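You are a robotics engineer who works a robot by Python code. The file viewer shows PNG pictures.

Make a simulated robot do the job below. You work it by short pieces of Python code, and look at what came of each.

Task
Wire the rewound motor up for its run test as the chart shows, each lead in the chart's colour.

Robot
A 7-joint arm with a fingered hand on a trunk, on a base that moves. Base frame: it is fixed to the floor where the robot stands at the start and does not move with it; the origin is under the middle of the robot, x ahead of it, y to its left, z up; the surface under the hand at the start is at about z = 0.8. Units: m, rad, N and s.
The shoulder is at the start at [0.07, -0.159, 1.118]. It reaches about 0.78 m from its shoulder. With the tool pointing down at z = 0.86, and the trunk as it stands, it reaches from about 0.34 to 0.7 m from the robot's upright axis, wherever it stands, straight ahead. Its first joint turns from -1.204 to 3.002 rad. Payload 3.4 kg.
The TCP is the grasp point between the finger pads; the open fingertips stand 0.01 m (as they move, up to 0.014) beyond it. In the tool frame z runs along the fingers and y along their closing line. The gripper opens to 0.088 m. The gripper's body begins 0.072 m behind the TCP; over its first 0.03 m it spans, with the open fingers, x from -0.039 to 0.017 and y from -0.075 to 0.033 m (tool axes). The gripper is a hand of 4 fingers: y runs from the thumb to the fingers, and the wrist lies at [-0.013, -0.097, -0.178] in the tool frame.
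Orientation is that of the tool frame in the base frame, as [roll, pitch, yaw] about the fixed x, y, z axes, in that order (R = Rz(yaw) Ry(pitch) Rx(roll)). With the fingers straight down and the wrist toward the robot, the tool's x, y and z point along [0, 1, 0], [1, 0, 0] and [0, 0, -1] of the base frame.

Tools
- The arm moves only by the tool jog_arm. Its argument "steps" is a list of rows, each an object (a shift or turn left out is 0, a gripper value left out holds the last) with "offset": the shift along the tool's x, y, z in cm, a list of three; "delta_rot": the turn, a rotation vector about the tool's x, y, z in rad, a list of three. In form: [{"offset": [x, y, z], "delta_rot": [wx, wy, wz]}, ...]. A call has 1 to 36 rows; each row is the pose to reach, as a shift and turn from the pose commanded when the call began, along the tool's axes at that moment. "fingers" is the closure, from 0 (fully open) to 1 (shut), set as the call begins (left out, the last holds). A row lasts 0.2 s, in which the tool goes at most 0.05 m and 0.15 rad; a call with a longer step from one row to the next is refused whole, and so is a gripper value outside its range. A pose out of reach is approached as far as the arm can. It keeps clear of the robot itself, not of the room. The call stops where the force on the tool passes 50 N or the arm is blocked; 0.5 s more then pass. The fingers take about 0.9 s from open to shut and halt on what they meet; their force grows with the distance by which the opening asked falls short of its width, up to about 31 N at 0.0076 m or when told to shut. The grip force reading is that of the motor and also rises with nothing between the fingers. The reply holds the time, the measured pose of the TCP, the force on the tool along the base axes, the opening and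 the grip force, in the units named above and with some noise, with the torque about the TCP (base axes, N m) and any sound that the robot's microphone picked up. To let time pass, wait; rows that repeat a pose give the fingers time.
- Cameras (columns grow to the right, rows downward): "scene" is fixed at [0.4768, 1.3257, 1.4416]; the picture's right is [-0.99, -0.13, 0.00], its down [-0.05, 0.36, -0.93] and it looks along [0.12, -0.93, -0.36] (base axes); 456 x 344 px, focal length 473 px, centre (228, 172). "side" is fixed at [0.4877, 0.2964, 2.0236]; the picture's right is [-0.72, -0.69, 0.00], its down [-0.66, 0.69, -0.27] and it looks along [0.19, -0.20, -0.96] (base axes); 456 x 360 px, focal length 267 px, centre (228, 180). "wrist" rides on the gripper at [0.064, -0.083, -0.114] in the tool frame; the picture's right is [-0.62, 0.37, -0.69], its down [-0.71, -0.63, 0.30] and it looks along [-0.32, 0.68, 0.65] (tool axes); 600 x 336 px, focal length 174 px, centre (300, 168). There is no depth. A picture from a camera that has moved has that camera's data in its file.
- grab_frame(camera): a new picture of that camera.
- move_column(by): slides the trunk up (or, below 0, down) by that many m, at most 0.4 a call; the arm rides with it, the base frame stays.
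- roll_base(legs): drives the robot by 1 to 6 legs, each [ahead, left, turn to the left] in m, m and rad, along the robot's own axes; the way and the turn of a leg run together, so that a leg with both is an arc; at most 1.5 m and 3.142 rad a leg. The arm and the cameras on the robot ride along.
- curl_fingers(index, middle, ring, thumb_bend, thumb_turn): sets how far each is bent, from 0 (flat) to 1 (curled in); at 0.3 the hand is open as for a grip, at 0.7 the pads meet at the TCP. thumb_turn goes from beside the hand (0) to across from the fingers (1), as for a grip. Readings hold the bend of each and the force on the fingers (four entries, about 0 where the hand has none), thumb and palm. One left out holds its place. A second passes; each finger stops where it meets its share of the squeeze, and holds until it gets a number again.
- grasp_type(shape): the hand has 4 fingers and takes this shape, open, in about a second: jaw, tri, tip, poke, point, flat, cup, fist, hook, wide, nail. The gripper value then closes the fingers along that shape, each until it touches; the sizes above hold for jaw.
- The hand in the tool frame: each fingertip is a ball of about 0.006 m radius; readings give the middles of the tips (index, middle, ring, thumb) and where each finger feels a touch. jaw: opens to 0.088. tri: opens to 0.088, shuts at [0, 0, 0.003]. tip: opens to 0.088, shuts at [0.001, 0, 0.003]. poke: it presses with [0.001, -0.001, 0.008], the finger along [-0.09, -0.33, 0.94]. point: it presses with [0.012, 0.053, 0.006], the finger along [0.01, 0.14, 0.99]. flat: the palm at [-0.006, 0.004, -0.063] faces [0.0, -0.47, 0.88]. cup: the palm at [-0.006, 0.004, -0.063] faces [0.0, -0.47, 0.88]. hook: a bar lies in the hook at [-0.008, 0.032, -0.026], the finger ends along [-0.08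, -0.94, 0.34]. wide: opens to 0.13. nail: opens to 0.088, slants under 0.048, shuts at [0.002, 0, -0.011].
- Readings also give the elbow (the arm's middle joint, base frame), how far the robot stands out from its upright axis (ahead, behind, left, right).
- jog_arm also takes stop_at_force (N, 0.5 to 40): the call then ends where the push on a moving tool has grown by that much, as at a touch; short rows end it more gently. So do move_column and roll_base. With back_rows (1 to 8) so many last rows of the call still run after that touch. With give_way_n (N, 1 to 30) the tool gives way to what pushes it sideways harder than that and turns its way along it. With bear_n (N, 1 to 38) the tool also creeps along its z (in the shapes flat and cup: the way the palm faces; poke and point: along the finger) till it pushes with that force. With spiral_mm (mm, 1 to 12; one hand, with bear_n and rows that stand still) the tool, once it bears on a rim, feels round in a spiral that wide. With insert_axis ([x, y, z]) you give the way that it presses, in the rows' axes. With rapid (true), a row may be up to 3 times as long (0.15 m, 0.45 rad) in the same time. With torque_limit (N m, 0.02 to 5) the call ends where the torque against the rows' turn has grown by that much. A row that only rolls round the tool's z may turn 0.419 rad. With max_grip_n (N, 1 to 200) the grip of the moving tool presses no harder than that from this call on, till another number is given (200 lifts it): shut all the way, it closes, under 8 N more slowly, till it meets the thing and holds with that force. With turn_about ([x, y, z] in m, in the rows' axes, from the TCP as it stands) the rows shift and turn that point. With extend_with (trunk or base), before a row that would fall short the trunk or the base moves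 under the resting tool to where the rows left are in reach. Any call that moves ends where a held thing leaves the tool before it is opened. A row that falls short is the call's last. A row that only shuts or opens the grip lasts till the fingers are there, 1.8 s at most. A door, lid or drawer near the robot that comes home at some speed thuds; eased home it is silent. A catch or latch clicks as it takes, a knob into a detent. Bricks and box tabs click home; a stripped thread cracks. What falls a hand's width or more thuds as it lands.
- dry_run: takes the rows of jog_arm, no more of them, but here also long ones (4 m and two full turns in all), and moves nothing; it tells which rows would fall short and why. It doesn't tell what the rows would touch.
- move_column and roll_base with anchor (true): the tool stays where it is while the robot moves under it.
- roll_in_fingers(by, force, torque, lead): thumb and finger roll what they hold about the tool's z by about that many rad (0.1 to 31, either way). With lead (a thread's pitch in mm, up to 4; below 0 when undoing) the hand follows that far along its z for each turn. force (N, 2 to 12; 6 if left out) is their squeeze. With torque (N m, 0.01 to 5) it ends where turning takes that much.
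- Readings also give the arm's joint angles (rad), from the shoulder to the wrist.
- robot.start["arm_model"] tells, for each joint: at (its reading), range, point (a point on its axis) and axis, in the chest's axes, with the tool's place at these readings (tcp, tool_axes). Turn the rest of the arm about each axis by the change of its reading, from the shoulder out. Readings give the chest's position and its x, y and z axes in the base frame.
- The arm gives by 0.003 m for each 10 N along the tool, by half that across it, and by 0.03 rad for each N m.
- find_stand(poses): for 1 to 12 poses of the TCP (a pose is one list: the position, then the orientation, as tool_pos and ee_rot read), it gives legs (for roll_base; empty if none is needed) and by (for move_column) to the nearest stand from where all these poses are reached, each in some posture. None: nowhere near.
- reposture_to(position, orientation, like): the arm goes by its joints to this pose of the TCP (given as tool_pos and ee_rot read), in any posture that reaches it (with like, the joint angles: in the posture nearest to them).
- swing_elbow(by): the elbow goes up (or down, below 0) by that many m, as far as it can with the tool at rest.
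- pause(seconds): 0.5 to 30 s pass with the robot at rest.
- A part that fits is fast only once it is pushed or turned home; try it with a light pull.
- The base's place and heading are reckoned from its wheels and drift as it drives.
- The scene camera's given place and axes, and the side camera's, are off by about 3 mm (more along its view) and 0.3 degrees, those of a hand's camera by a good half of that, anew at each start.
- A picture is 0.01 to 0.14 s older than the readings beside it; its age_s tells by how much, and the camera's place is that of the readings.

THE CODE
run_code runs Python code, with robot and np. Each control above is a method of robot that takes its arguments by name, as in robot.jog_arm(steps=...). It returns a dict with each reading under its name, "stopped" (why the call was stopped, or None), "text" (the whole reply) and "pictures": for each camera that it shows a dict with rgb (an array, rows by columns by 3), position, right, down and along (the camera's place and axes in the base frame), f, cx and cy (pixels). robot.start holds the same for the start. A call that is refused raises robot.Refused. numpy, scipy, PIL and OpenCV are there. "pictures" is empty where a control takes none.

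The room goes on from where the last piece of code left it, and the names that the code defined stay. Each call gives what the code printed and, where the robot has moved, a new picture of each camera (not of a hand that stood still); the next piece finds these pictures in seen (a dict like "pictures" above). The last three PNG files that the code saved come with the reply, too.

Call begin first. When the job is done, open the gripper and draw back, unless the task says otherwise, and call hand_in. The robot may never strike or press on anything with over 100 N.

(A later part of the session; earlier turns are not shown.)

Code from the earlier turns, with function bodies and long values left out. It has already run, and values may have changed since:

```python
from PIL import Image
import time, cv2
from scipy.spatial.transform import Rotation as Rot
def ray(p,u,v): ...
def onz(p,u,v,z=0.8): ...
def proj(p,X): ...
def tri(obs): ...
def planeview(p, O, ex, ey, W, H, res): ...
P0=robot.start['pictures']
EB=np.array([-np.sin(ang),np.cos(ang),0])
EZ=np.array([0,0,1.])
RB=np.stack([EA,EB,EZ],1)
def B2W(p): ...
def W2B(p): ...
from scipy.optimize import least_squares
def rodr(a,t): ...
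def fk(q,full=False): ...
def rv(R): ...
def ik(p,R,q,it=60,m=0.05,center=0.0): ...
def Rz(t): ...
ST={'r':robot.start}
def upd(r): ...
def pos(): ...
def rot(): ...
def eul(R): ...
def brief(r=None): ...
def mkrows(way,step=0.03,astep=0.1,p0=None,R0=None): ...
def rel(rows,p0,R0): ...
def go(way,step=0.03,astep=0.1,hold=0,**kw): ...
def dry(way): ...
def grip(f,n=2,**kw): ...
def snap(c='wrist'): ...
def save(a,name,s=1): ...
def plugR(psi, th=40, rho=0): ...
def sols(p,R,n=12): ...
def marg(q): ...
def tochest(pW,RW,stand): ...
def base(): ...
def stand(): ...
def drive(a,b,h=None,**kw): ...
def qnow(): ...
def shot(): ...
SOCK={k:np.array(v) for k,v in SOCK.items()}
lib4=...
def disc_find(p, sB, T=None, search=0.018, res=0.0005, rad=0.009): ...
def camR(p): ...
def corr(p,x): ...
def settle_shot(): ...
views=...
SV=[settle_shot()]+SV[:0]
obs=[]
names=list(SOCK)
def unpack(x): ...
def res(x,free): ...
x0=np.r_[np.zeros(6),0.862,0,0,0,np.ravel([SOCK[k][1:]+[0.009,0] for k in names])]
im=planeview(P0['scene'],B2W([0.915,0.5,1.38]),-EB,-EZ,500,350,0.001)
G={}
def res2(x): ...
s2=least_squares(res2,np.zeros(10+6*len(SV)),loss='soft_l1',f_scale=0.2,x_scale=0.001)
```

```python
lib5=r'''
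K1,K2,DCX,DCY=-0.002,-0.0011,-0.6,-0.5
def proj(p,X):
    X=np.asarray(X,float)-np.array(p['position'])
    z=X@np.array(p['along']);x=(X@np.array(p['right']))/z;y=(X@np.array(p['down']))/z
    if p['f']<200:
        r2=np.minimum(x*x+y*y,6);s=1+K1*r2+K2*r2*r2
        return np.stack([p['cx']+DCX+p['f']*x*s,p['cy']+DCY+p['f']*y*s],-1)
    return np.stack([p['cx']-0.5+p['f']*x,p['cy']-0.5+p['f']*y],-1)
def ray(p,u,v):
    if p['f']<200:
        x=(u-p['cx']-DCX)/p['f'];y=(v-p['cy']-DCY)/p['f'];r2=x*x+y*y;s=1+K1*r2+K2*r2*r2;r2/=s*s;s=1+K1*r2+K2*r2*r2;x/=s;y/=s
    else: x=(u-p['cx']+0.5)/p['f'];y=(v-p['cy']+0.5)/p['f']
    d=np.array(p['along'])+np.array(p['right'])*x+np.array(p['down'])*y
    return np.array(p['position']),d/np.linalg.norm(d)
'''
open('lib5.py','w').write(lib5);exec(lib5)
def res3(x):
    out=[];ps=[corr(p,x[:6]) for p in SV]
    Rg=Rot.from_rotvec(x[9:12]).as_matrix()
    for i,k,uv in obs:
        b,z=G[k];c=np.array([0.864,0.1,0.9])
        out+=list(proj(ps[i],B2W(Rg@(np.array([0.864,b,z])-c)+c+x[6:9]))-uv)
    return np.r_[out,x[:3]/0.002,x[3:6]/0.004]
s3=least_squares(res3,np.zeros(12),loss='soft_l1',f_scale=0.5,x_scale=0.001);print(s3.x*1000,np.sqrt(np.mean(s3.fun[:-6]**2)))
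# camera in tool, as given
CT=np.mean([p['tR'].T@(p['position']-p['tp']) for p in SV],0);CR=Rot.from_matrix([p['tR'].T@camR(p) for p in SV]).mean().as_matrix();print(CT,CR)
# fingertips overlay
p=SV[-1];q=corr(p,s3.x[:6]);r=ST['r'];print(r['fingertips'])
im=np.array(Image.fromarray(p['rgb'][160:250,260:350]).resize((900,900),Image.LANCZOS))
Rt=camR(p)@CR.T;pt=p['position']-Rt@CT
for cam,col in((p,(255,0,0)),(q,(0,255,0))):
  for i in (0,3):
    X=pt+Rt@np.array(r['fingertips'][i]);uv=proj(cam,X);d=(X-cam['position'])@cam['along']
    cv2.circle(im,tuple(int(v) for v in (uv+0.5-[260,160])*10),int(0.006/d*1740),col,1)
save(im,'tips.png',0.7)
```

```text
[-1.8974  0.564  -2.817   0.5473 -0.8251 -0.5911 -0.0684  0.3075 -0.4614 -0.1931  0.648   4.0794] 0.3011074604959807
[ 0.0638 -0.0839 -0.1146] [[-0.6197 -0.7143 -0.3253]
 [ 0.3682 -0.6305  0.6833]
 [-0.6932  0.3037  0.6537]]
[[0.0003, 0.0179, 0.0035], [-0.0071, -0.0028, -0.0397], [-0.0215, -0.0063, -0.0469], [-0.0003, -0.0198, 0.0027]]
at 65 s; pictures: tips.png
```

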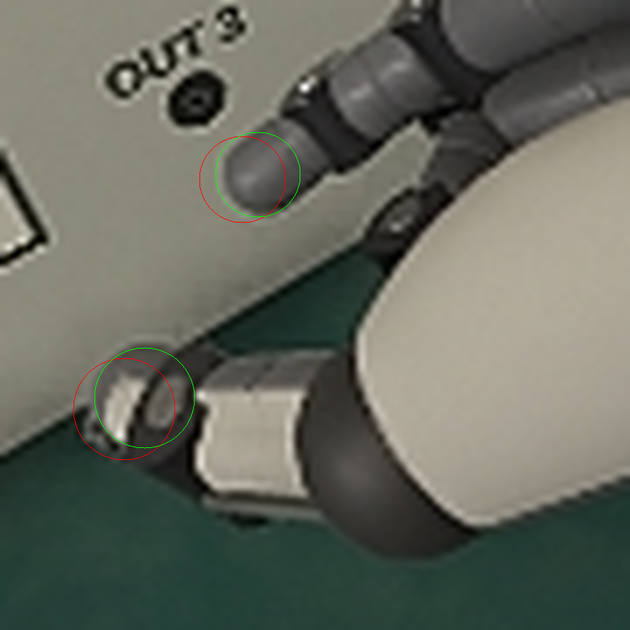

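```python
lib6=r'''
HE=np.array([-0.0019,0.00056,-0.0028,0.00055,-0.00083,-0.0006])
CT=np.array([0.0638,-0.0839,-0.1146]);CR=Rot.from_matrix([[-0.6197,-0.7143,-0.3253],[0.3682,-0.6305,0.6833],[-0.6932,0.3037,0.6537]]).as_matrix()
CTc=CT+CR@HE[:3];CRc=CR@Rot.from_rotvec(HE[3:]).as_matrix()
AF=0.864;ZT=0.8015
SK={k:np.array([AF,v[0],v[1]]) for k,v in G.items()}
def B2W(p): return FR['R']@np.asarray(p,float)+FR['t']
def W2B(p): return FR['R'].T@(np.asarray(p,float)-FR['t'])
def toB(p):
    q=dict(p);q['position']=W2B(p['position'])
    for k in('right','down','along'): q[k]=FR['R'].T@np.array(p[k])
    return q
def upd(r):
    if 'tool_pos' in r:
        ST['r']=r;pic=r['pictures'].get('wrist') if r.get('pictures') else None
        if pic is None: pic=robot.grab_frame(camera='wrist')['pictures']['wrist']
        R=camR(pic)@CR.T;ST['R']=R;ST['p']=np.array(pic['position'])-R@CT
    return r
def pos(): return W2B(ST['p'])
def rot(): return FR['R'].T@ST['R']
def force(): return FR['R'].T@np.array(ST['r'].get('mean force',ST['r']['contact_force']))
def shot(wait=True):
    if wait: upd(robot.pause(seconds=0.5))
    p=robot.grab_frame(camera='wrist')['pictures']['wrist']
    R=camR(p)@CR.T;ST['R']=R;ST['p']=np.array(p['position'])-R@CT
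    q=toB(corr(p,HE));q['tp']=pos();q['tR']=rot();return q
FIX={'scene':robot.start['pictures']['scene'],'side':robot.start['pictures']['side']}
def fixed(c):
    p=dict(robot.grab_frame(camera=c)['pictures'][c]);p['position']=RB.T@np.array(p['position'])+[0.001,0.010,0]
    for k in('right','down','along'): p[k]=RB.T@np.array(p[k])
    return p
def plugR(psi,th=40,rho=0):
    t=np.radians(th);x=np.array([np.cos(t),0,np.sin(t)]);z=np.array([np.sin(t),0,-np.cos(t)])
    return Rz(np.radians(psi))@rodr([1.,0,0],np.radians(rho))@np.stack([x,np.cross(z,x),z],1)
def yawB(): return np.arctan2(FR['R'][1,0],FR['R'][0,0])
def base():
    x,y,h=ST['r']['robot x, y, heading'];p=W2B([x,y,0]);return np.array([p[0],p[1],np.degrees(h-yawB())])
def stand():
    c=W2B(ST['r']['chest position']);return (c[0],c[1],base()[2],c[2])
def tochest(p,R,st):
    Rc=Rz(np.radians(st[2]));return Rc.T@(np.asarray(p)-[st[0],st[1],st[3]]),Rc.T@R
def drive(a,b,h=None,**kw):
    x,y,hh=ST['r']['robot x, y, heading']
    d=Rz(-hh)@(B2W([a,b,0])-np.array([x,y,0]));legs=[]
    if np.linalg.norm(d[:2])>0.003: legs.append([float(d[0]),float(d[1]),0])
    if h is not None and abs(np.radians(h)+yawB()-hh)>0.01: legs.append([0,0,float(np.radians(h)+yawB()-hh)])
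    if legs:
        r=upd(robot.roll_base(legs=legs,**kw));print('base',base().round(3),r['stopped'])
def repost(p,R,q=None):
    kw={} if q is None else {'like':[float(x) for x in q]}
    return upd(robot.reposture_to(position=[float(x) for x in B2W(p)],orientation=eul(FR['R']@R),**kw))
def brief(r=None):
    r=r or ST['r']
    print('t',r['t'],'P',pos(),'F',force().round(1),'open',r['opening'],'gf',r['gripper_force'],'q',np.round(r['joint angles'],2),'stop',r['stopped'])
    for l in r['text'].split('\n'):
        if l.split(':')[0] not in KNOWN: print('   !',l[:300])
KNOWN={'t','tool_pos','ee_rot','contact_force','mean force','moment','opening','gripper_force','shape','bend','finger forces','fingertips','joint angles','elbow',"joints allow a turn about the tool's z of",'trunk travel left (down, up)','robot x, y, heading','stands out','chest position','chest axes'}
def sightings(p,search=0.018,thr=0.85,skip=()):
    out=[]
    for k,s in SK.items():
        if k in skip: continue
        d=disc_find(p,s,T=lambda x:np.asarray(x,float),search=search)
        if d and d[1]>thr: out.append((k,d[0],d[1]))
    return out
def moved(p,x,c):
    # camera moved by translation x[:3] and a turn x[3:6] about c
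    Rg=Rot.from_rotvec(x[3:6]).as_matrix();q=dict(p);q['position']=Rg@(p['position']-c)+c+x[:3]
    for k in('right','down','along'): q[k]=Rg@p[k]
    if 'tp' in p: q['tp']=Rg@(p['tp']-c)+c+x[:3];q['tR']=Rg@p['tR']
    return q
def localize(p=None,search=0.02,apply=True):
    p=p or shot();ob=sightings(p,search)
    if len(ob)<3: print('localize: only',len(ob));return None
    c=p['position']
    def f(x):
        q=moved(p,np.r_[x[0],x[1],x[3],0,0,x[2]],c)
        return np.r_[np.ravel([proj(q,SK[k])-uv for k,uv,_ in ob]),x[2]/0.05,x[3]/0.005]
    s=least_squares(f,np.zeros(4),loss='soft_l1',f_scale=0.3,x_scale=0.001);x=s.x
    rms=np.sqrt(np.mean(s.fun[:-2]**2))
    print('localize n',len(ob),'shift mm',(x[[0,1,3]]*1000).round(1),'yaw deg',round(np.degrees(x[2]),2),'rms',round(rms,2))
    if apply and rms<1.0:
        Rg=Rz(x[2]);tg=c-Rg@c+[x[0],x[1],0]   # new = Rg old + tg
        R2=FR['R']@Rg.T;FR['t']=FR['t']-R2@tg;FR['R']=R2
    return x
def top(p,a0,a1,b0,b1,res=0.001,z=ZT+0.004,grid=0.05):
    W=int((b1-b0)/res);H=int((a1-a0)/res)
    im=np.ascontiguousarray(planeview(p,[a1,b1,z],[0,-1,0],[-1,0,0],W,H,res))
    if grid:
        for b in np.arange(np.ceil(b0/grid)*grid,b1,grid):
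            c=int(round((b1-b)/res));cv2.line(im,(c,0),(c,8),(255,255,255),1);cv2.putText(im,f'{b:.2f}',(c-14,20),0,0.35,(255,255,255))
            for a in np.arange(np.ceil(a0/grid)*grid,a1,grid): cv2.drawMarker(im,(c,int(round((a1-a)/res))),(200,200,200),0,4)
        for a in np.arange(np.ceil(a0/grid)*grid,a1,grid):
            r=int(round((a1-a)/res));cv2.putText(im,f'{a:.2f}',(1,r+4),0,0.35,(255,255,255))
    return im
'''
FR={'R':RB.copy(),'t':np.zeros(3)}
open('lib6.py','w').write(lib6);exec(lib6)
localize();localize()
ims=[]
for pB,o,box in [([0.58,0.33,0.93],(45,15,0),(0.45,0.87,0.2,0.68)),([0.62,-0.14,0.92],(10,15,0),(0.45,0.87,-0.33,0.15))]:
    w=[(pB,plugR(*o))];t=dry(w)
    if not t.startswith('every'): print(pB,t[:300]);continue
    go(w);p=shot();brief();ims.append(top(p,*box,res=0.0006))
save(np.hstack(ims),'top.png')
```

```text
localize n 18 shift mm [0.3 2.3 0.5] yaw deg -0.45 rms 0.23
localize n 18 shift mm [-0.   0.1  0.5] yaw deg -0.0 rms 0.22
t 69.2 P [0.5802 0.3317 0.9304] F [-0.1  0.5  0.2] open 0.0234 gf 0.0 q [ 2.24  0.15  0.89  2.04  1.38  1.22 -0.45] stop None
t 73.5 P [ 0.6218 -0.1427  0.9212] F [-0.2 -0.   0.5] open 0.0234 gf 0.0 q [ 2.59  1.04  0.12  1.73  1.18  1.   -1.  ] stop None
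at 74 s; pictures: scene, wrist, side, top.png
```

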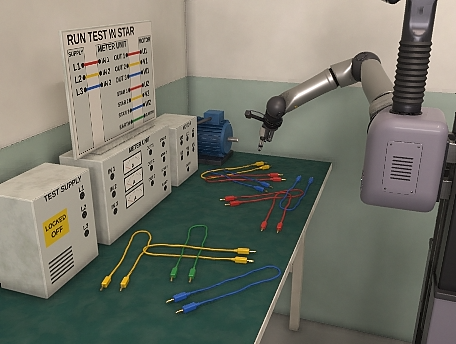

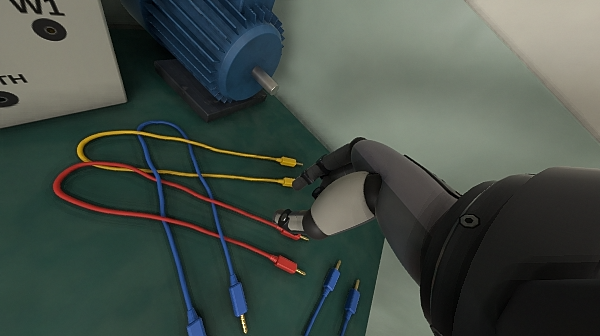

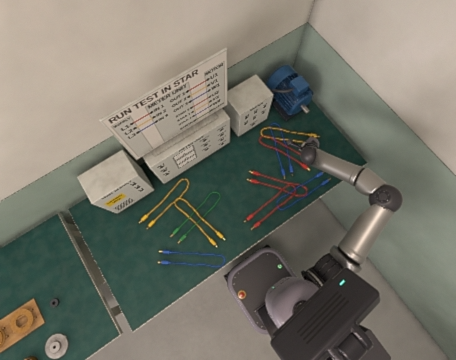

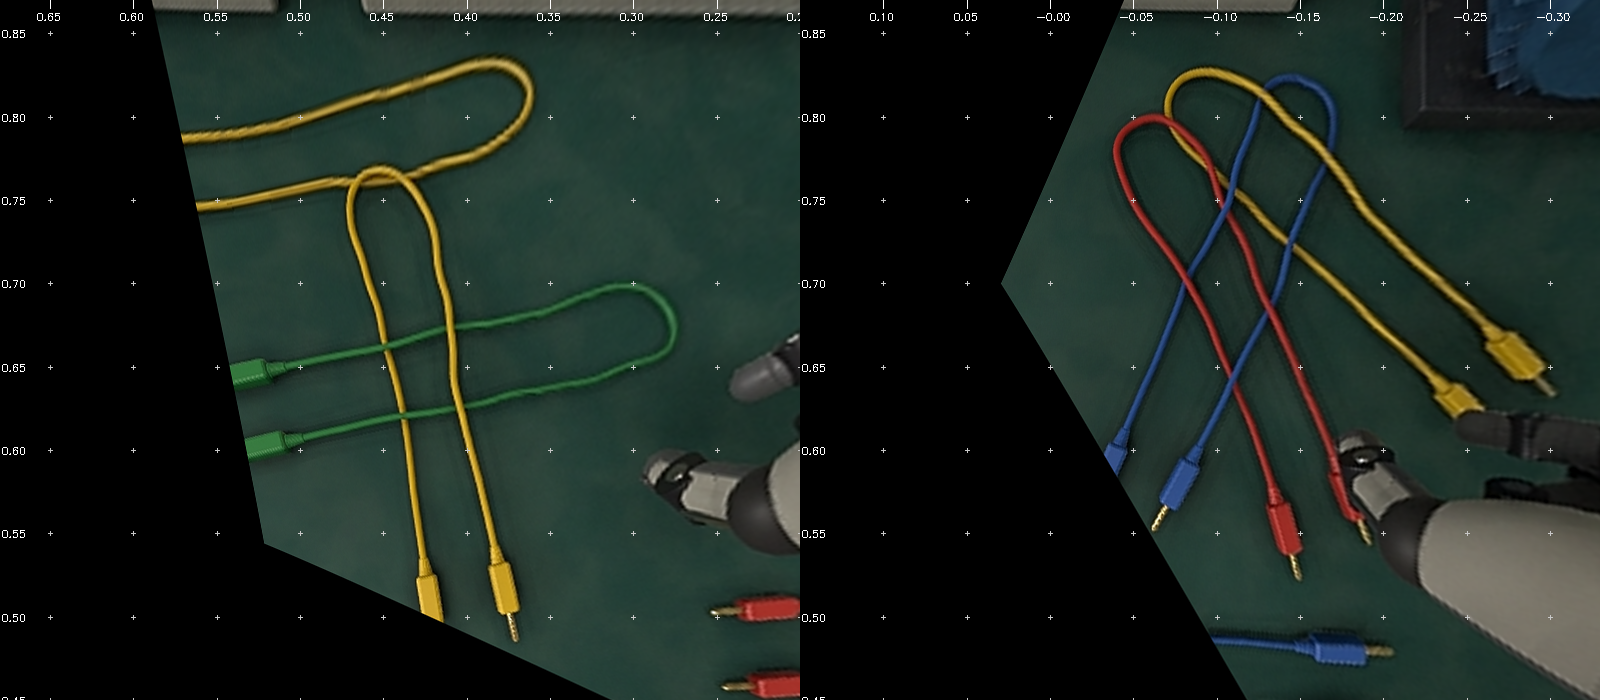

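```python
go([([0.70,-0.10,0.86],plugR(0,25,0))]);p=shot();brief()
save(p['rgb'][100:300,60:330],'z1.png',5)
```

```text
t 76.0 P [ 0.696  -0.1015  0.8604] F [-0.2 -0.1  0.4] open 0.0234 gf 0.0 q [ 2.08  0.78  0.38  1.48  1.14  0.93 -0.51] stop None
at 76 s; pictures: scene, wrist, side, z1.png
```

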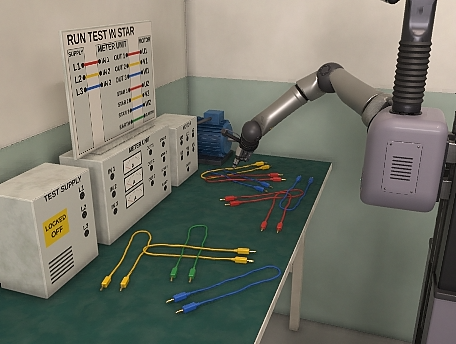

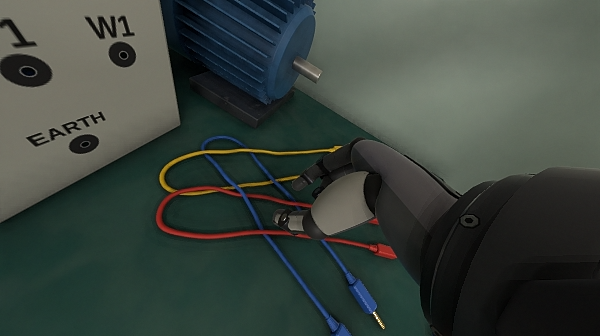

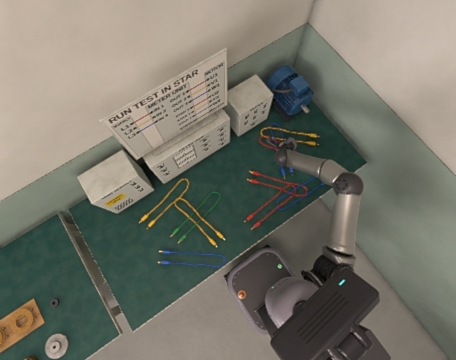

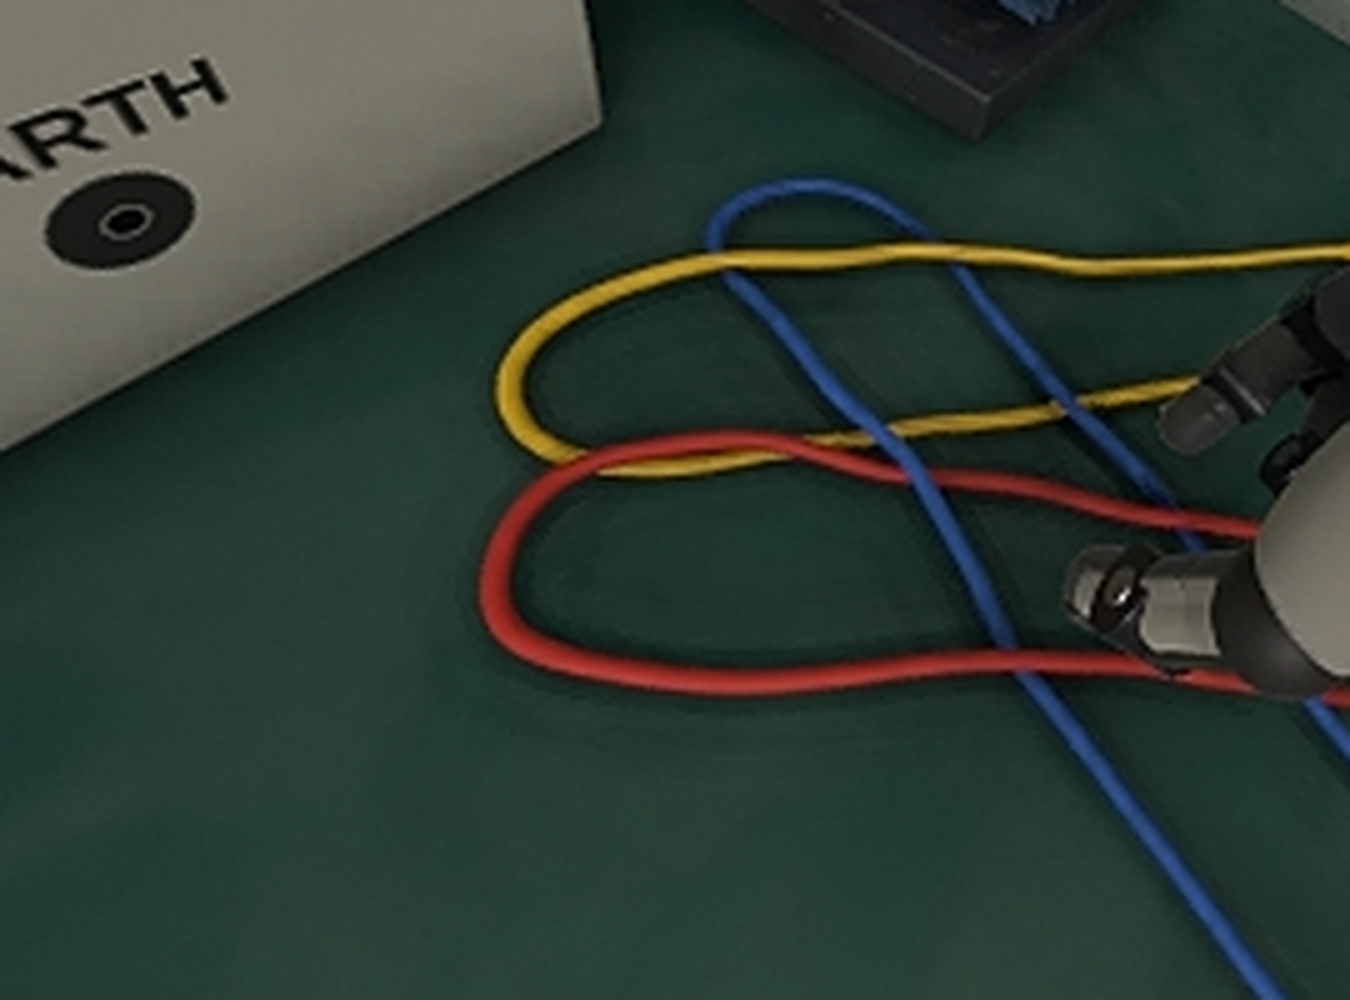

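```python
PV=[]
go([([0.68,-0.02,0.89],plugR(0,25,0))])
for pB,o in [([0.62,0.04,0.85],(36,40,0)),([0.60,0.03,0.85],(5,15,0)),([0.61,0.03,0.85],(70,30,0))]:
    w=[(pB,plugR(*o))];t=dry(w)
    if not t.startswith('every'): print(pB,t[:300]);continue
    go(w);PV.append(shot());brief()
ims=[]
for p in PV:
    uv=proj(p,[0.65,0.09,0.808]).astype(int);print(uv)
    ims.append(np.array(Image.fromarray(p['rgb']).crop((uv[0]-55,uv[1]-55,uv[0]+55,uv[1]+55)).resize((550,550),Image.BICUBIC)))
save(np.hstack(ims),'z1.png')
```

```text
t 80.2 P [0.6197 0.0419 0.849 ] F [ 0.3 -0.   0.1] open 0.0234 gf 0.1 q [ 2.27  1.11  0.22  2.14  0.16  0.83 -0.16] stop None
t 83.4 P [0.6011 0.028  0.8495] F [-0.6 -0.2  0. ] open 0.0234 gf 0.1 q [ 2.21  0.71  0.39  1.99  1.16  1.19 -0.3 ] stop None
t 86.9 P [0.6093 0.0322 0.8506] F [ 0.1  0.1 -0.1] open 0.0234 gf 0.0 q [ 2.52  1.13 -0.02  1.96  0.28  0.18 -0.8 ] stop None
[232 215]
[185 229]
[236 175]
at 87 s; pictures: scene, wrist, side, z1.png
```

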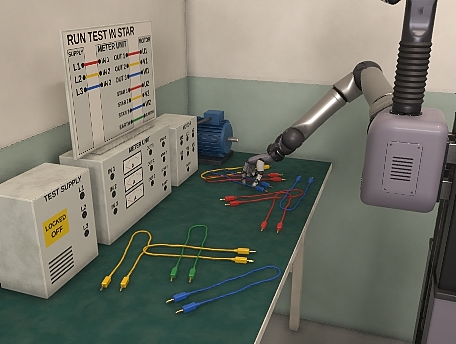

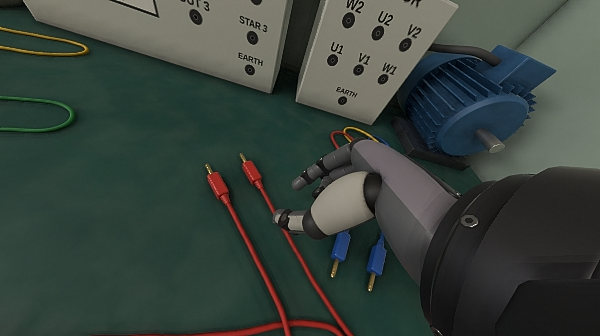

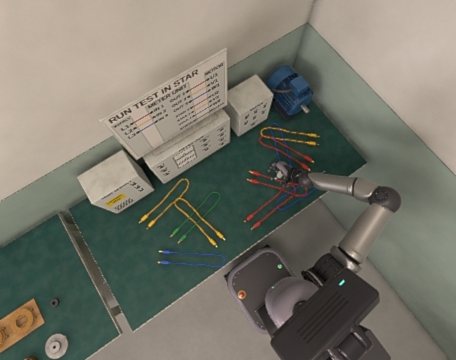

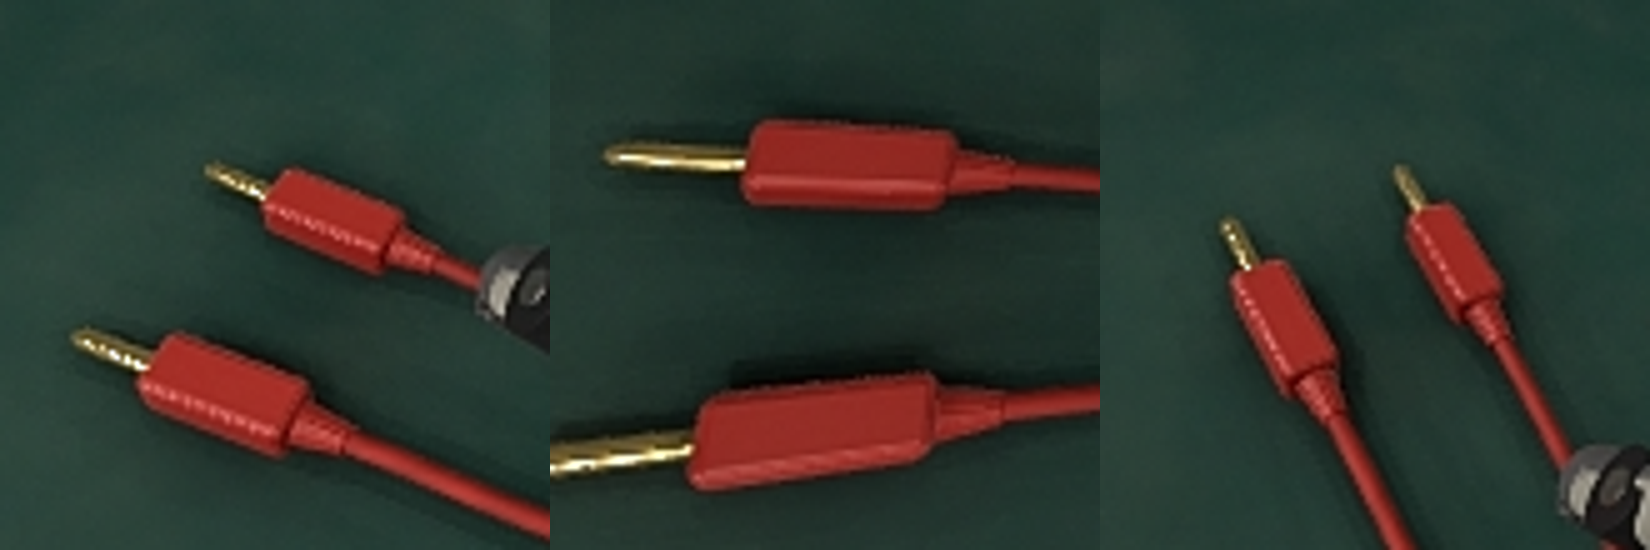

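```python
lib7=r'''
from scipy.spatial import ConvexHull
DIM={'L':0.030,'W':0.0125,'H':0.0125,'rr':0.0015,'PL':0.018,'PR':0.002,'CL':0.011,'C1':0.0042,'C2':0.0026}
def fib(n):
    i=np.arange(n)+0.5;z=1-2*i/n;t=np.pi*(1+5**0.5)*i;r=np.sqrt(1-z*z);return np.stack([r*np.cos(t),r*np.sin(t),z],1)
SPH=fib(120);CIRC=np.stack([np.zeros(24),np.cos(np.arange(24)*np.pi/12),np.sin(np.arange(24)*np.pi/12)],1)
def parts(D):
    h=np.array([D['L'],D['W'],D['H']])/2-D['rr']
    body=np.sign(SPH)*h+SPH*D['rr']
    pin=np.vstack([CIRC*D['PR']+[D['L']/2,0,0],SPH[SPH[:,0]>-0.2]*D['PR']+[D['L']/2+D['PL']-D['PR'],0,0]])
    cone=np.vstack([CIRC*D['C1']+[-D['L']/2,0,0],CIRC*D['C2']+[-D['L']/2-D['CL'],0,0]])
    return body,pin,cone
def sdf2(pts,uv):
    h=ConvexHull(pts);return (uv@h.equations[:,:2].T+h.equations[:,2]).max(-1),pts[h.vertices]
def soft(d,w=0.45): return 1/(1+np.exp(np.clip(d/w*1.7,-30,30)))
def chroma(rgb,col):
    a=rgb.astype(float);R,G_,B=a[...,0],a[...,1],a[...,2]
    return {'r':R-(G_+B)/2,'b':B-(R+G_)/2,'y':(R+G_)/2-B,'g':G_-(R+B)/2}[col]
def plugpose(a,b,psi,z=None): return np.array([a,b,ZT+DIM['H']/2 if z is None else z]),Rz(np.radians(psi))
def drawplug(p,c,R,half=45,s=6,D=None,center=None,extra=()):
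    uv=proj(p,c if center is None else center).astype(int);o=uv-half
    im=np.array(Image.fromarray(p['rgb']).crop((o[0],o[1],o[0]+2*half,o[1]+2*half)).resize((2*half*s,2*half*s),Image.BICUBIC))
    for P in parts(D or DIM):
        q=proj(p,c+P@R.T);v=q[ConvexHull(q).vertices]
        cv2.polylines(im,[((v-o+0.5)*s*16).astype(np.int32)],True,(255,255,255),1,cv2.LINE_AA,4)
    for X,colr in extra:
        cv2.drawMarker(im,tuple(int(v) for v in (proj(p,X)-o+0.5)*s),colr,0,9)
    return im
'''
open('lib7.py','w').write(lib7);exec(lib7)
init=[(0.641,0.105,37),(0.667,0.069,37)]
pat=[]
for i,p in enumerate(PV):
    for j,(a,b,ps) in enumerate(init):
        c,R=plugpose(a,b,ps);uv0=proj(p,c).astype(int)
        U,V=np.meshgrid(np.arange(uv0[0]-50,uv0[0]+50),np.arange(uv0[1]-50,uv0[1]+50));uv=np.stack([U,V],-1).reshape(-1,2)
        bd,pn,cn=[sdf2(proj(p,c+P@R.T),uv)[0] for P in parts(DIM)]
        m=(np.minimum(bd,pn)<5);uv=uv[m]
        px=p['rgb'][uv[:,1],uv[:,0]].astype(float)
        ch=chroma(px,'r');fg=np.median(ch[bd[m]<-2]);bg=np.percentile(ch,20)
        al=np.clip((ch-bg)/(fg-bg),0,1)
        gy=(px[:,1]-px[:,2]);gold=np.clip((gy-3)/40,0,1)*(al<0.9)
        pat.append((i,j,uv,al,gold))
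keys=['L','W','H','PL','rr']
def r4(x):
    D=dict(DIM);D.update(zip(keys,x[:5]));Ps=parts(D);out=[]
    for i,j,uv,al,gold in pat:
        c=np.array([x[5+3*j],x[6+3*j],x[11]]);R=Rz(x[7+3*j]);p=PV[i]
        bd,pn,cn=[sdf2(proj(p,c+P@R.T)+x[12+2*i:14+2*i]*1000,uv)[0] for P in Ps]
        w=soft(-pn+1.0);out.append((soft(np.minimum(bd,cn))-al)*w);out.append((soft(pn)-gold)*soft(-bd+1)*0.7)
    return np.r_[np.concatenate(out),x[12:]*1000]
x0=np.r_[[DIM[k] for k in keys],0.641,0.105,np.radians(37),0.667,0.069,np.radians(37),0.808,np.zeros(6)]
s4=least_squares(r4,x0,x_scale=[0.001]*7+[0.03,0.001,0.001,0.03]+[0.001]*7,diff_step=None,max_nfev=30);x=s4.x;print(x)
D=dict(DIM);D.update(zip(keys,x[:5]))
save(np.hstack([drawplug(p,np.array([x[5],x[6],x[11]]),Rz(x[7]),D=D) for p in PV]),'z1.png')
```

```text
[ 0.0243  0.0037  0.009   0.0225 -0.0044  0.6333  0.1044  0.7134  0.662   0.0732  0.6964  0.8041 -0.0004  0.0003 -0.0004 -0.0005 -0.0006 -0.0007]
at 87 s; pictures: z1.png
```

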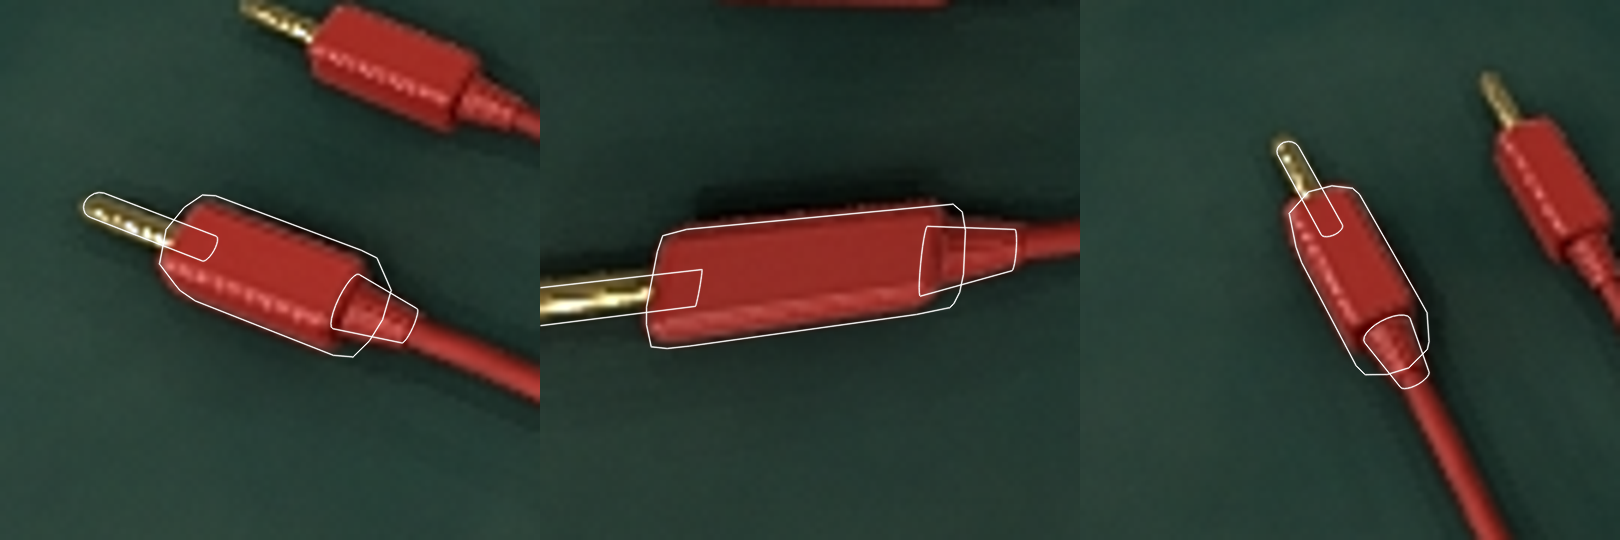

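```python
init=[(0.633,0.104,40.5),(0.662,0.073,40)]
pat=[]
for i,p in enumerate(PV):
    for j,(a,b,ps) in enumerate(init):
        c,R=plugpose(a,b,ps,0.806);uv0=proj(p,c).astype(int)
        U,V=np.meshgrid(np.arange(uv0[0]-70,uv0[0]+50),np.arange(uv0[1]-50,uv0[1]+50));uv=np.stack([U,V],-1).reshape(-1,2)
        bd,pn,cn=[sdf2(proj(p,c+P@R.T),uv)[0] for P in parts(DIM)]
        m=(np.minimum(bd,pn)<5);uv=uv[m]
        px=p['rgb'][uv[:,1],uv[:,0]].astype(float)
        ch=chroma(px,'r');fg=np.median(ch[bd[m]<-2]);bg=np.percentile(ch,20)
        al=np.clip((ch-bg)/(fg-bg),0,1)
        gold=np.clip((px[:,0]-35)/55,0,1)
        pat.append((i,j,uv,al,gold))
keys=['L','W','H','PL','C1']
x0=np.r_[[DIM[k] for k in keys],0.633,0.104,np.radians(40),0.662,0.073,np.radians(40),0.806,np.zeros(6)]
s4=least_squares(r4,x0,x_scale=[0.001]*7+[0.03,0.001,0.001,0.03]+[0.001]*7,max_nfev=30);x=s4.x;print(x)
D=dict(DIM);D.update(zip(keys,x[:5]))
save(np.hstack([drawplug(p,np.array([x[5],x[6],x[11]]),Rz(x[7]),D=D) for p in PV]),'z1.png')
```

```text
[ 0.0317  0.0115  0.0117  0.0186  0.0035  0.6336  0.1047  0.7082  0.6609  0.0739  0.6609  0.8043 -0.0003  0.0006  0.     -0.0007 -0.0008 -0.0007]
at 87 s; pictures: z1.png
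```

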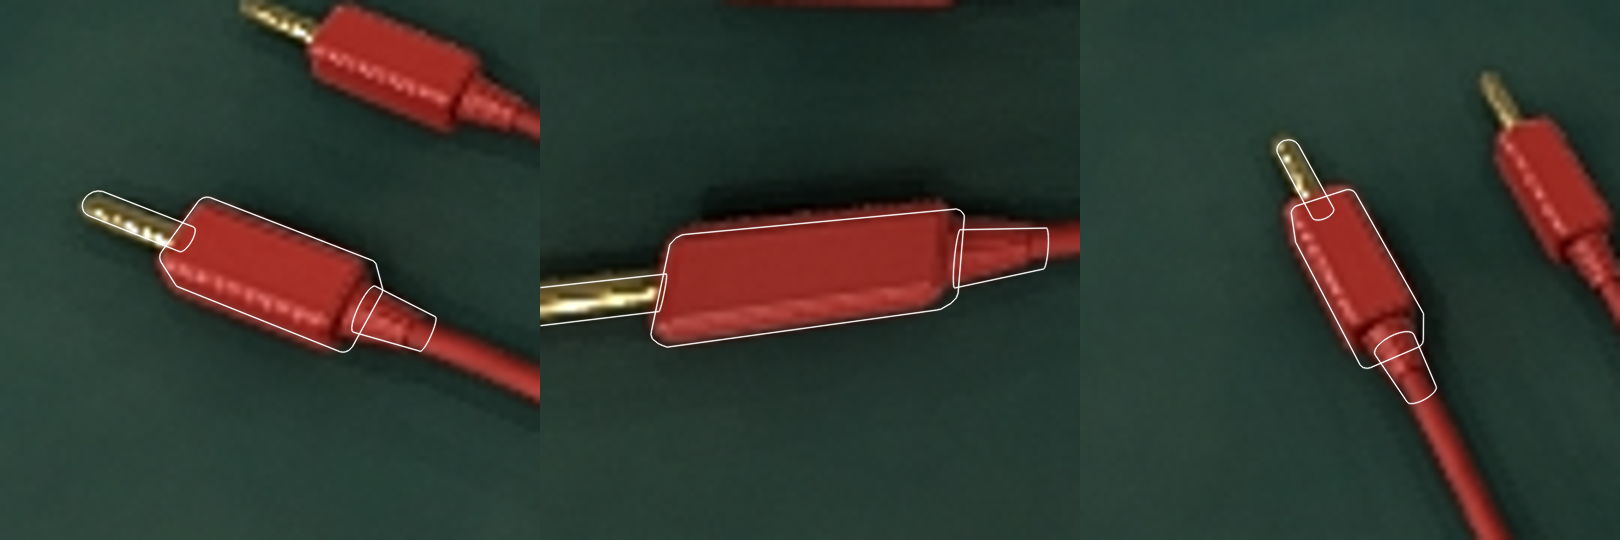

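```python
lib8=r'''
DIM.update({'L':0.030,'W':0.012,'H':0.0115,'PL':0.018,'C1':0.0038,'CL':0.012})
PARTS=parts(DIM);ZP=0.8058
THR={'r':45,'b':35,'y':55,'g':42}
def colmask(im,col):
    a=im.astype(float);R,G_,B=a[...,0],a[...,1],a[...,2];s=R+G_+B+30
    if col=='r': return (R-G_)/s>0.17
    if col=='b': return ((B-G_)/s>0.09)&((B-R)/s>0.17)
    if col=='y': return ((G_-B)/s>0.17)&(R>G_)
    return ((G_-B)/s>0.13)&((G_-R)/s>0.17)
def blobs(p,col,box,res=0.001):
    a0,a1,b0,b1=box;im=top(p,a0,a1,b0,b1,res,ZP,0);m=colmask(im,col).astype(np.uint8)
    o=cv2.morphologyEx(m,cv2.MORPH_OPEN,cv2.getStructuringElement(cv2.MORPH_ELLIPSE,(11,11)))
    n,lab,st,ce=cv2.connectedComponentsWithStats(o);out=[]
    for i in range(1,n):
        if st[i,4]<200 or st[i,4]>1300: continue
        rr,cc=np.nonzero(lab==i);P=np.stack([a1-rr*res,b1-cc*res],1);c=P.mean(0)
        w,v=np.linalg.eigh(np.cov(P.T));d=v[:,1]
        rr,cc=np.nonzero(m);Q=np.stack([a1-rr*res,b1-cc*res],1)-c;s=Q@d;t=np.abs(Q@[-d[1],d[0]])
        pl=((s>0.024)&(s<0.048)&(t<0.014)).sum();mi=((s<-0.024)&(s>-0.048)&(t<0.014)).sum()
        if pl>mi: d=-d
        out.append((c[0],c[1],np.degrees(np.arctan2(d[1],d[0]))))
    return out
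def handmask(p,uv):
    # grey hand pixels are recognised by low saturation and nearness to the hand's picture region
    px=p['rgb'][uv[:,1],uv[:,0]].astype(float);sat=(px.max(1)-px.min(1))/(px.max(1)+10)
    return (sat<0.25)&(uv[:,0]>268)&(uv[:,1]>130)&(uv[:,1]<260)
def fitplug(p,col,a,b,psi,free=False,z=None):
    x=np.array([a,b,np.radians(psi),0,0,ZP if z is None else z]);z0=x[5]
    def pose(x): return np.array([x[0],x[1],x[5]]),Rz(x[2])@rodr([0,1.,0],x[3])@rodr([1.,0,0],x[4])
    for w,band in((1.5,8),(0.8,5),(0.45,4)):
        c,R=pose(x);uv0=proj(p,c).astype(int)
        U,V=np.meshgrid(np.arange(max(0,uv0[0]-75),min(600,uv0[0]+75)),np.arange(max(0,uv0[1]-75),min(336,uv0[1]+75)));uv=np.stack([U,V],-1).reshape(-1,2)
        bd,pn,cn=[sdf2(proj(p,c+P@R.T),uv)[0] for P in PARTS]
        m=(np.minimum(bd,pn)<band)&~handmask(p,uv);uv=uv[m];bd=bd[m]
        px=p['rgb'][uv[:,1],uv[:,0]].astype(float);ch=chroma(px,col)
        fg=np.percentile(ch[bd<0],60);bg=np.percentile(ch,25);al=np.clip((ch-bg)/(fg-bg)*1.08,0,1)
        r0=np.percentile(px[:,0],20);gold=np.clip((px[:,0]-r0-5)/55,0,1)
        def f(y):
            c,R=pose(y if free else np.r_[y,0,0,z0]);bd,pn,cn=[sdf2(proj(p,c+P@R.T),uv)[0] for P in PARTS]
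            out=[(soft(np.minimum(bd,cn),w)-al)*soft(-pn+1.0),(soft(pn,w)-gold)*soft(-bd+1)*0.8]
            if free: out.append([y[3]/0.1,y[4]/0.3,(y[5]-z0)/0.002])
            return np.concatenate(out)
        s=least_squares(f,x if free else x[:3],x_scale=[0.001,0.001,0.03,0.03,0.1,0.001][:6 if free else 3],max_nfev=15)
        x[:len(s.x)]=s.x
    c,R=pose(x)
    return dict(c=c,R=R,psi=np.degrees(x[2]),pitch=np.degrees(x[3]),roll=np.degrees(x[4]),rms=np.sqrt(np.mean(s.fun**2)),col=col)
def findplug(p,col,a,b,psi=None,rad=0.06):
    bl=blobs(p,col,(a-rad-0.03,a+rad+0.03,b-rad-0.03,b+rad+0.03))
    bl=[q for q in bl if np.hypot(q[0]-a,q[1]-b)<rad]
    if bl: q=min(bl,key=lambda q:np.hypot(q[0]-a,q[1]-b))
    else: q=(a,b,psi);print('no blob')
    ps=q[2]
    if psi is not None:
        if np.cos(np.radians(ps-psi))<0: ps+=180
        ps=psi+(ps-psi+180)%360-180
    return fitplug(p,col,q[0],q[1],ps)
def fvec(psi): return np.array([np.cos(np.radians(psi)),np.sin(np.radians(psi)),0])
def tgo(way,**kw):
    t=dry(way)
    if not t.startswith('every'): raise RuntimeError(t[:600])
    r=go(way,**kw)
    if r['stopped']: brief()
    return r
'''
open('lib8.py','w').write(lib8);exec(lib8)
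print(findplug(PV[0],'r',0.63,0.10),findplug(PV[2],'r',0.63,0.10))
tgo([([0.58,0.12,0.95],plugR(60,40,0))])
drive(0.2,0.48)
localize()
tgo([([0.66,0.47,0.90],plugR(70,40,0))]);localize()
tgo([(np.array([0.648,0.527,0.85])-0.03*fvec(100),plugR(100,40,0))]);p=shot();brief()
pl=findplug(p,'g',0.648,0.527,100);print(pl)
save(drawplug(p,pl['c'],pl['R']),'z1.png')
```

```text
{'c': array([0.6327, 0.1053, 0.8058]), 'R': array([[ 0.7581, -0.6522,  0.    ],
       [ 0.6522,  0.7581,  0.    ],
       [ 0.    ,  0.    ,  1.    ]]), 'psi': np.float64(40.705894277482464), 'pitch': np.float64(0.0), 'roll': np.float64(0.0), 'rms': np.float64(0.11040849839596191), 'col': 'r'} {'c': array([0.6338, 0.1057, 0.8058]), 'R': array([[ 0.7592, -0.6509,  0.    ],
       [ 0.6509,  0.7592,  0.    ],
       [ 0.    ,  0.    ,  1.    ]]), 'psi': np.float64(40.60879956465539), 'pitch': np.float64(0.0), 'roll': np.float64(0.0), 'rms': np.float64(0.11522551221939126), 'col': 'r'}
base [ 0.204  0.483 -0.154] None
localize n 19 shift mm [-2.4 -5.7 -0.1] yaw deg -0.05 rms 0.23
localize n 18 shift mm [-1.4 -2.6 -0.8] yaw deg 0.4 rms 0.78
t 95.6 P [0.6557 0.4948 0.8493] F [-0.1 -0.2  0.1] open 0.0234 gf 0.1 q [ 1.9   0.69  0.69  2.06 -0.09  0.32 -0.35] stop None
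{'c': array([0.6447, 0.5278, 0.8058]), 'R': array([[-0.2374, -0.9714,  0.    ],
       [ 0.9714, -0.2374,  0.    ],
       [ 0.    ,  0.    ,  1.    ]]), 'psi': np.float64(103.7327100324275), 'pitch': np.float64(0.0), 'roll': np.float64(0.0), 'rms': np.float64(0.12374431545562596), 'col': 'g'}
at 96 s; pictures: scene, wrist, side, z1.png
```

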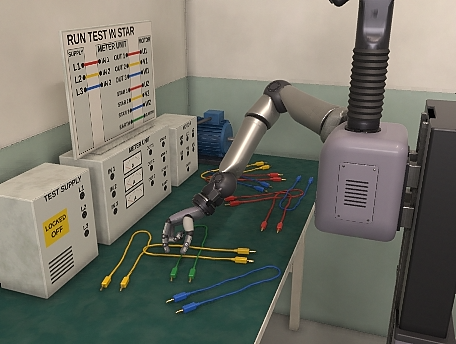

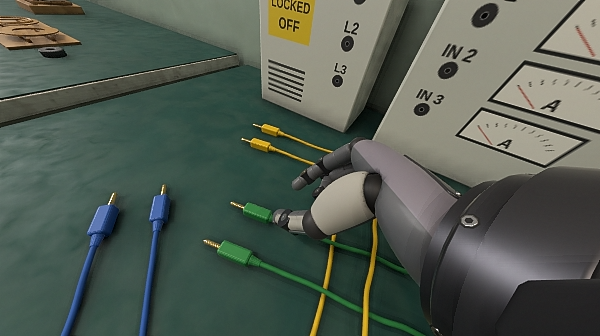

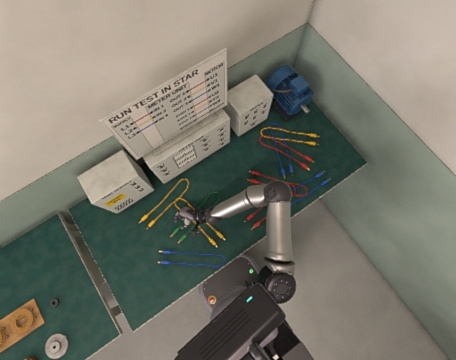

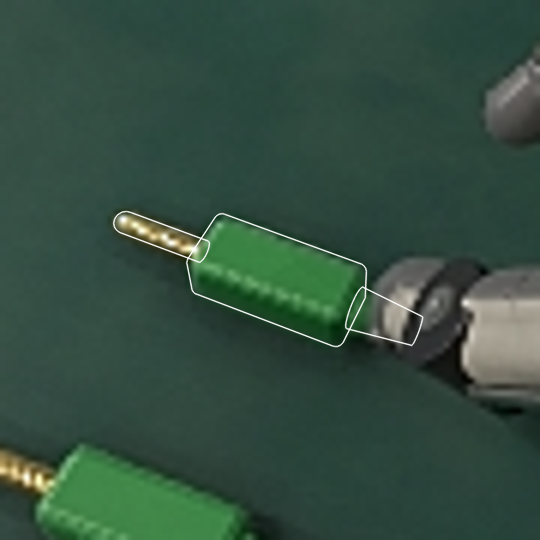

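```python
def mv(d,R=None,**kw): return go([(pos()+np.asarray(d,float),R)],**kw)
Rg=plugR(pl['psi'],40,0);pg=pl['c']+0.001*fvec(pl['psi'])-Rg@[0,-0.0005,0.003]
tgo([(pg+[0,0,0.015],Rg)]);p=shot();pl2=fitplug(p,'g',*pl['c'][:2],pl['psi']);print(pl2['c'],pl2['psi'],pos()-pg)
i1=drawplug(p,pl2['c'],pl2['R'])
r=go([(pg+[0,0,-0.005],Rg)],step=0.002,stop_at_force=2);print(r['text']);print(pos()-pg)
p=shot();brief();print(pos()-pg)
save(np.hstack([i1,drawplug(p,pl2['c'],pl2['R'])]),'z1.png')
```

```text
[0.6448 0.529  0.8058] 102.1275352225783 [-0.0007  0.0044  0.017 ]
t: 99.7
tool_pos: [0.7397, 0.3888, 0.8109]
ee_rot: [-3.138, -0.702, 1.608]
contact_force: [0.2, -0.2, 0.4]
moment: [0.01, -0.02, 0.0]
opening: 0.0239
gripper_force: 0.0
shape: tip
bend: [0.57, 0.93, 0.95, 0.59, 1.0]
finger forces: [0.2, 0.0, 0.1, 0.0, 0.1, 0.1]
fingertips: [[0.0006, 0.0189, 0.004], [-0.0071, -0.0028, -0.0397], [-0.0215, -0.0063, -0.0469], [-0.0003, -0.0198, 0.0027]]
joint angles: [1.716, 0.604, 0.771, 1.962, -0.183, 0.333, -0.347]
elbow: [0.539, 0.0727, 1.1333]
joints allow a turn about the tool's z of: [0.873, -3.316]
trunk travel left (down, up): [-0.741, 0.099]
robot x, y, heading: [0.2942, 0.4276, -0.198]
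stands out: [0.496, 0.256, 0.258, 0.376]
chest position: [0.2929, 0.4277, 1.1178]
chest axes: [[0.98, -0.1989, -0.0006], [0.1989, 0.98, 0.001], [0.0004, -0.0011, 1.0]]
stopped in row 10: the force on the tool changed by as much as was asked; the commanded pose now lies on the row's line, as far along as the tool got
[-0.0024  0.      0.0026]
t 100.2 P [0.6431 0.5271 0.8105] F [-0.   0.3  0.7] open 0.0245 gf 0.1 q [ 1.71  0.6   0.77  1.96 -0.18  0.33 -0.35] stop None
   ! touch: [-, -, -, [-0.0052, -0.0225, 0.0094]]
[-0.0023  0.0001  0.0024]
at 100 s; pictures: scene, wrist, side, z1.png
```

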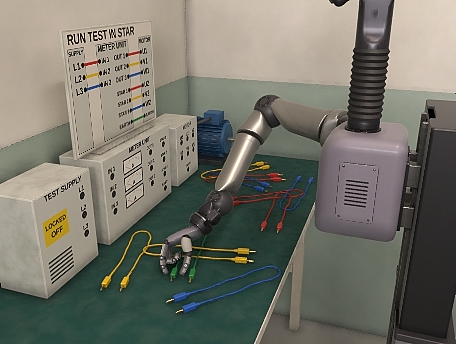

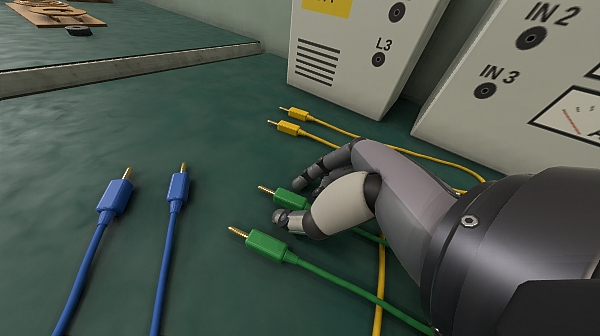

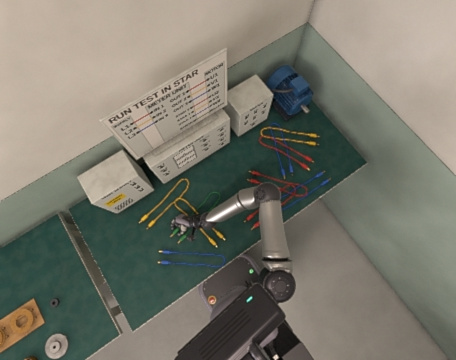

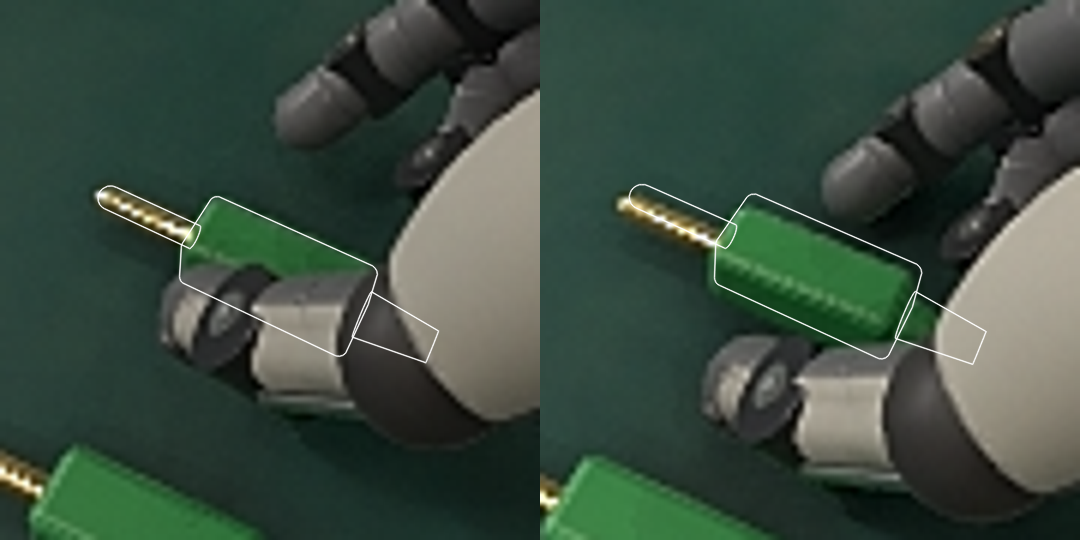

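```python
def intool(pl,p): return p['tR'].T@(pl['c']-p['tp']),p['tR'].T@pl['R']
def ploff(pl,p):
    # where the pinch centre is relative to the plug, in plug axes (mm), and the yaw difference
    d=pl['R'].T@(p['tp']+p['tR']@[0,-0.0005,0.003]-pl['c']);y=p['tR'][:,1]
    return d,np.degrees(np.arctan2(y@pl['R'][:,0],-y@pl['R'][:,1]))
pl2=fitplug(p,'g',*pl['c'][:2],pl['psi']);print(pl2['c'],pl2['psi'],ploff(pl2,p))
d,dy=ploff(pl2,p)
mv(pl2['R']@[0.001-d[0],-d[1],0.0005]);p=shot();pl2=fitplug(p,'g',*pl2['c'][:2],pl2['psi']);print(ploff(pl2,p));brief()
i1=drawplug(p,pl2['c'],pl2['R'])
r=grip(1.0,3,max_grip_n=200);print(r['text']);p=shot()
save(np.hstack([i1,drawplug(p,pl2['c'],pl2['R'])]),'z1.png')
```

```text
[0.6429 0.529  0.8058] 102.8936176715068 (array([0.    , 0.0008, 0.0024]), np.float64(0.9441570449226122))
(array([-0.0001,  0.0008,  0.0024]), np.float64(0.9233832436695579))
t 100.9 P [0.6431 0.527  0.8105] F [0.3 0.1 1. ] open 0.0245 gf 0.1 q [ 1.71  0.6   0.77  1.96 -0.18  0.33 -0.35] stop None
   ! touch: [-, -, -, [-0.0047, -0.022, 0.0103]]
t: 102.2
tool_pos: [0.7397, 0.389, 0.8106]
ee_rot: [-3.138, -0.702, 1.608]
contact_force: [0.5, 0.2, 0.8]
mean force: [-0.04, -0.03, 1.12]
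moment: [0.0, 0.0, -0.05]
opening: 0.0053
gripper_force: 14.3
shape: tip
bend: [0.68, 0.95, 0.97, 0.66, 1.0]
finger forces: [18.8, 0.1, 0.1, 0.0, 19.5, 0.0]
fingertips: [[0.0016, 0.0073, 0.003], [-0.0069, -0.0027, -0.0435], [-0.0211, -0.0055, -0.0492], [-0.0004, -0.0104, 0.0022]]
touch: [[0.0011, 0.0042, 0.0031], -, -, [0.0, -0.008, 0.0031]]
joint angles: [1.714, 0.604, 0.773, 1.96, -0.183, 0.333, -0.347]
elbow: [0.5378, 0.0725, 1.1326]
joints allow a turn about the tool's z of: [0.873, -3.316]
trunk travel left (down, up): [-0.741, 0.099]
robot x, y, heading: [0.2942, 0.4276, -0.198]
stands out: [0.496, 0.256, 0.258, 0.376]
chest position: [0.2929, 0.4277, 1.1178]
chest axes: [[0.98, -0.1989, -0.0005], [0.1989, 0.98, 0.0009], [0.0003, -0.001, 1.0]]
at 103 s; pictures: scene, wrist, side, z1.png
```

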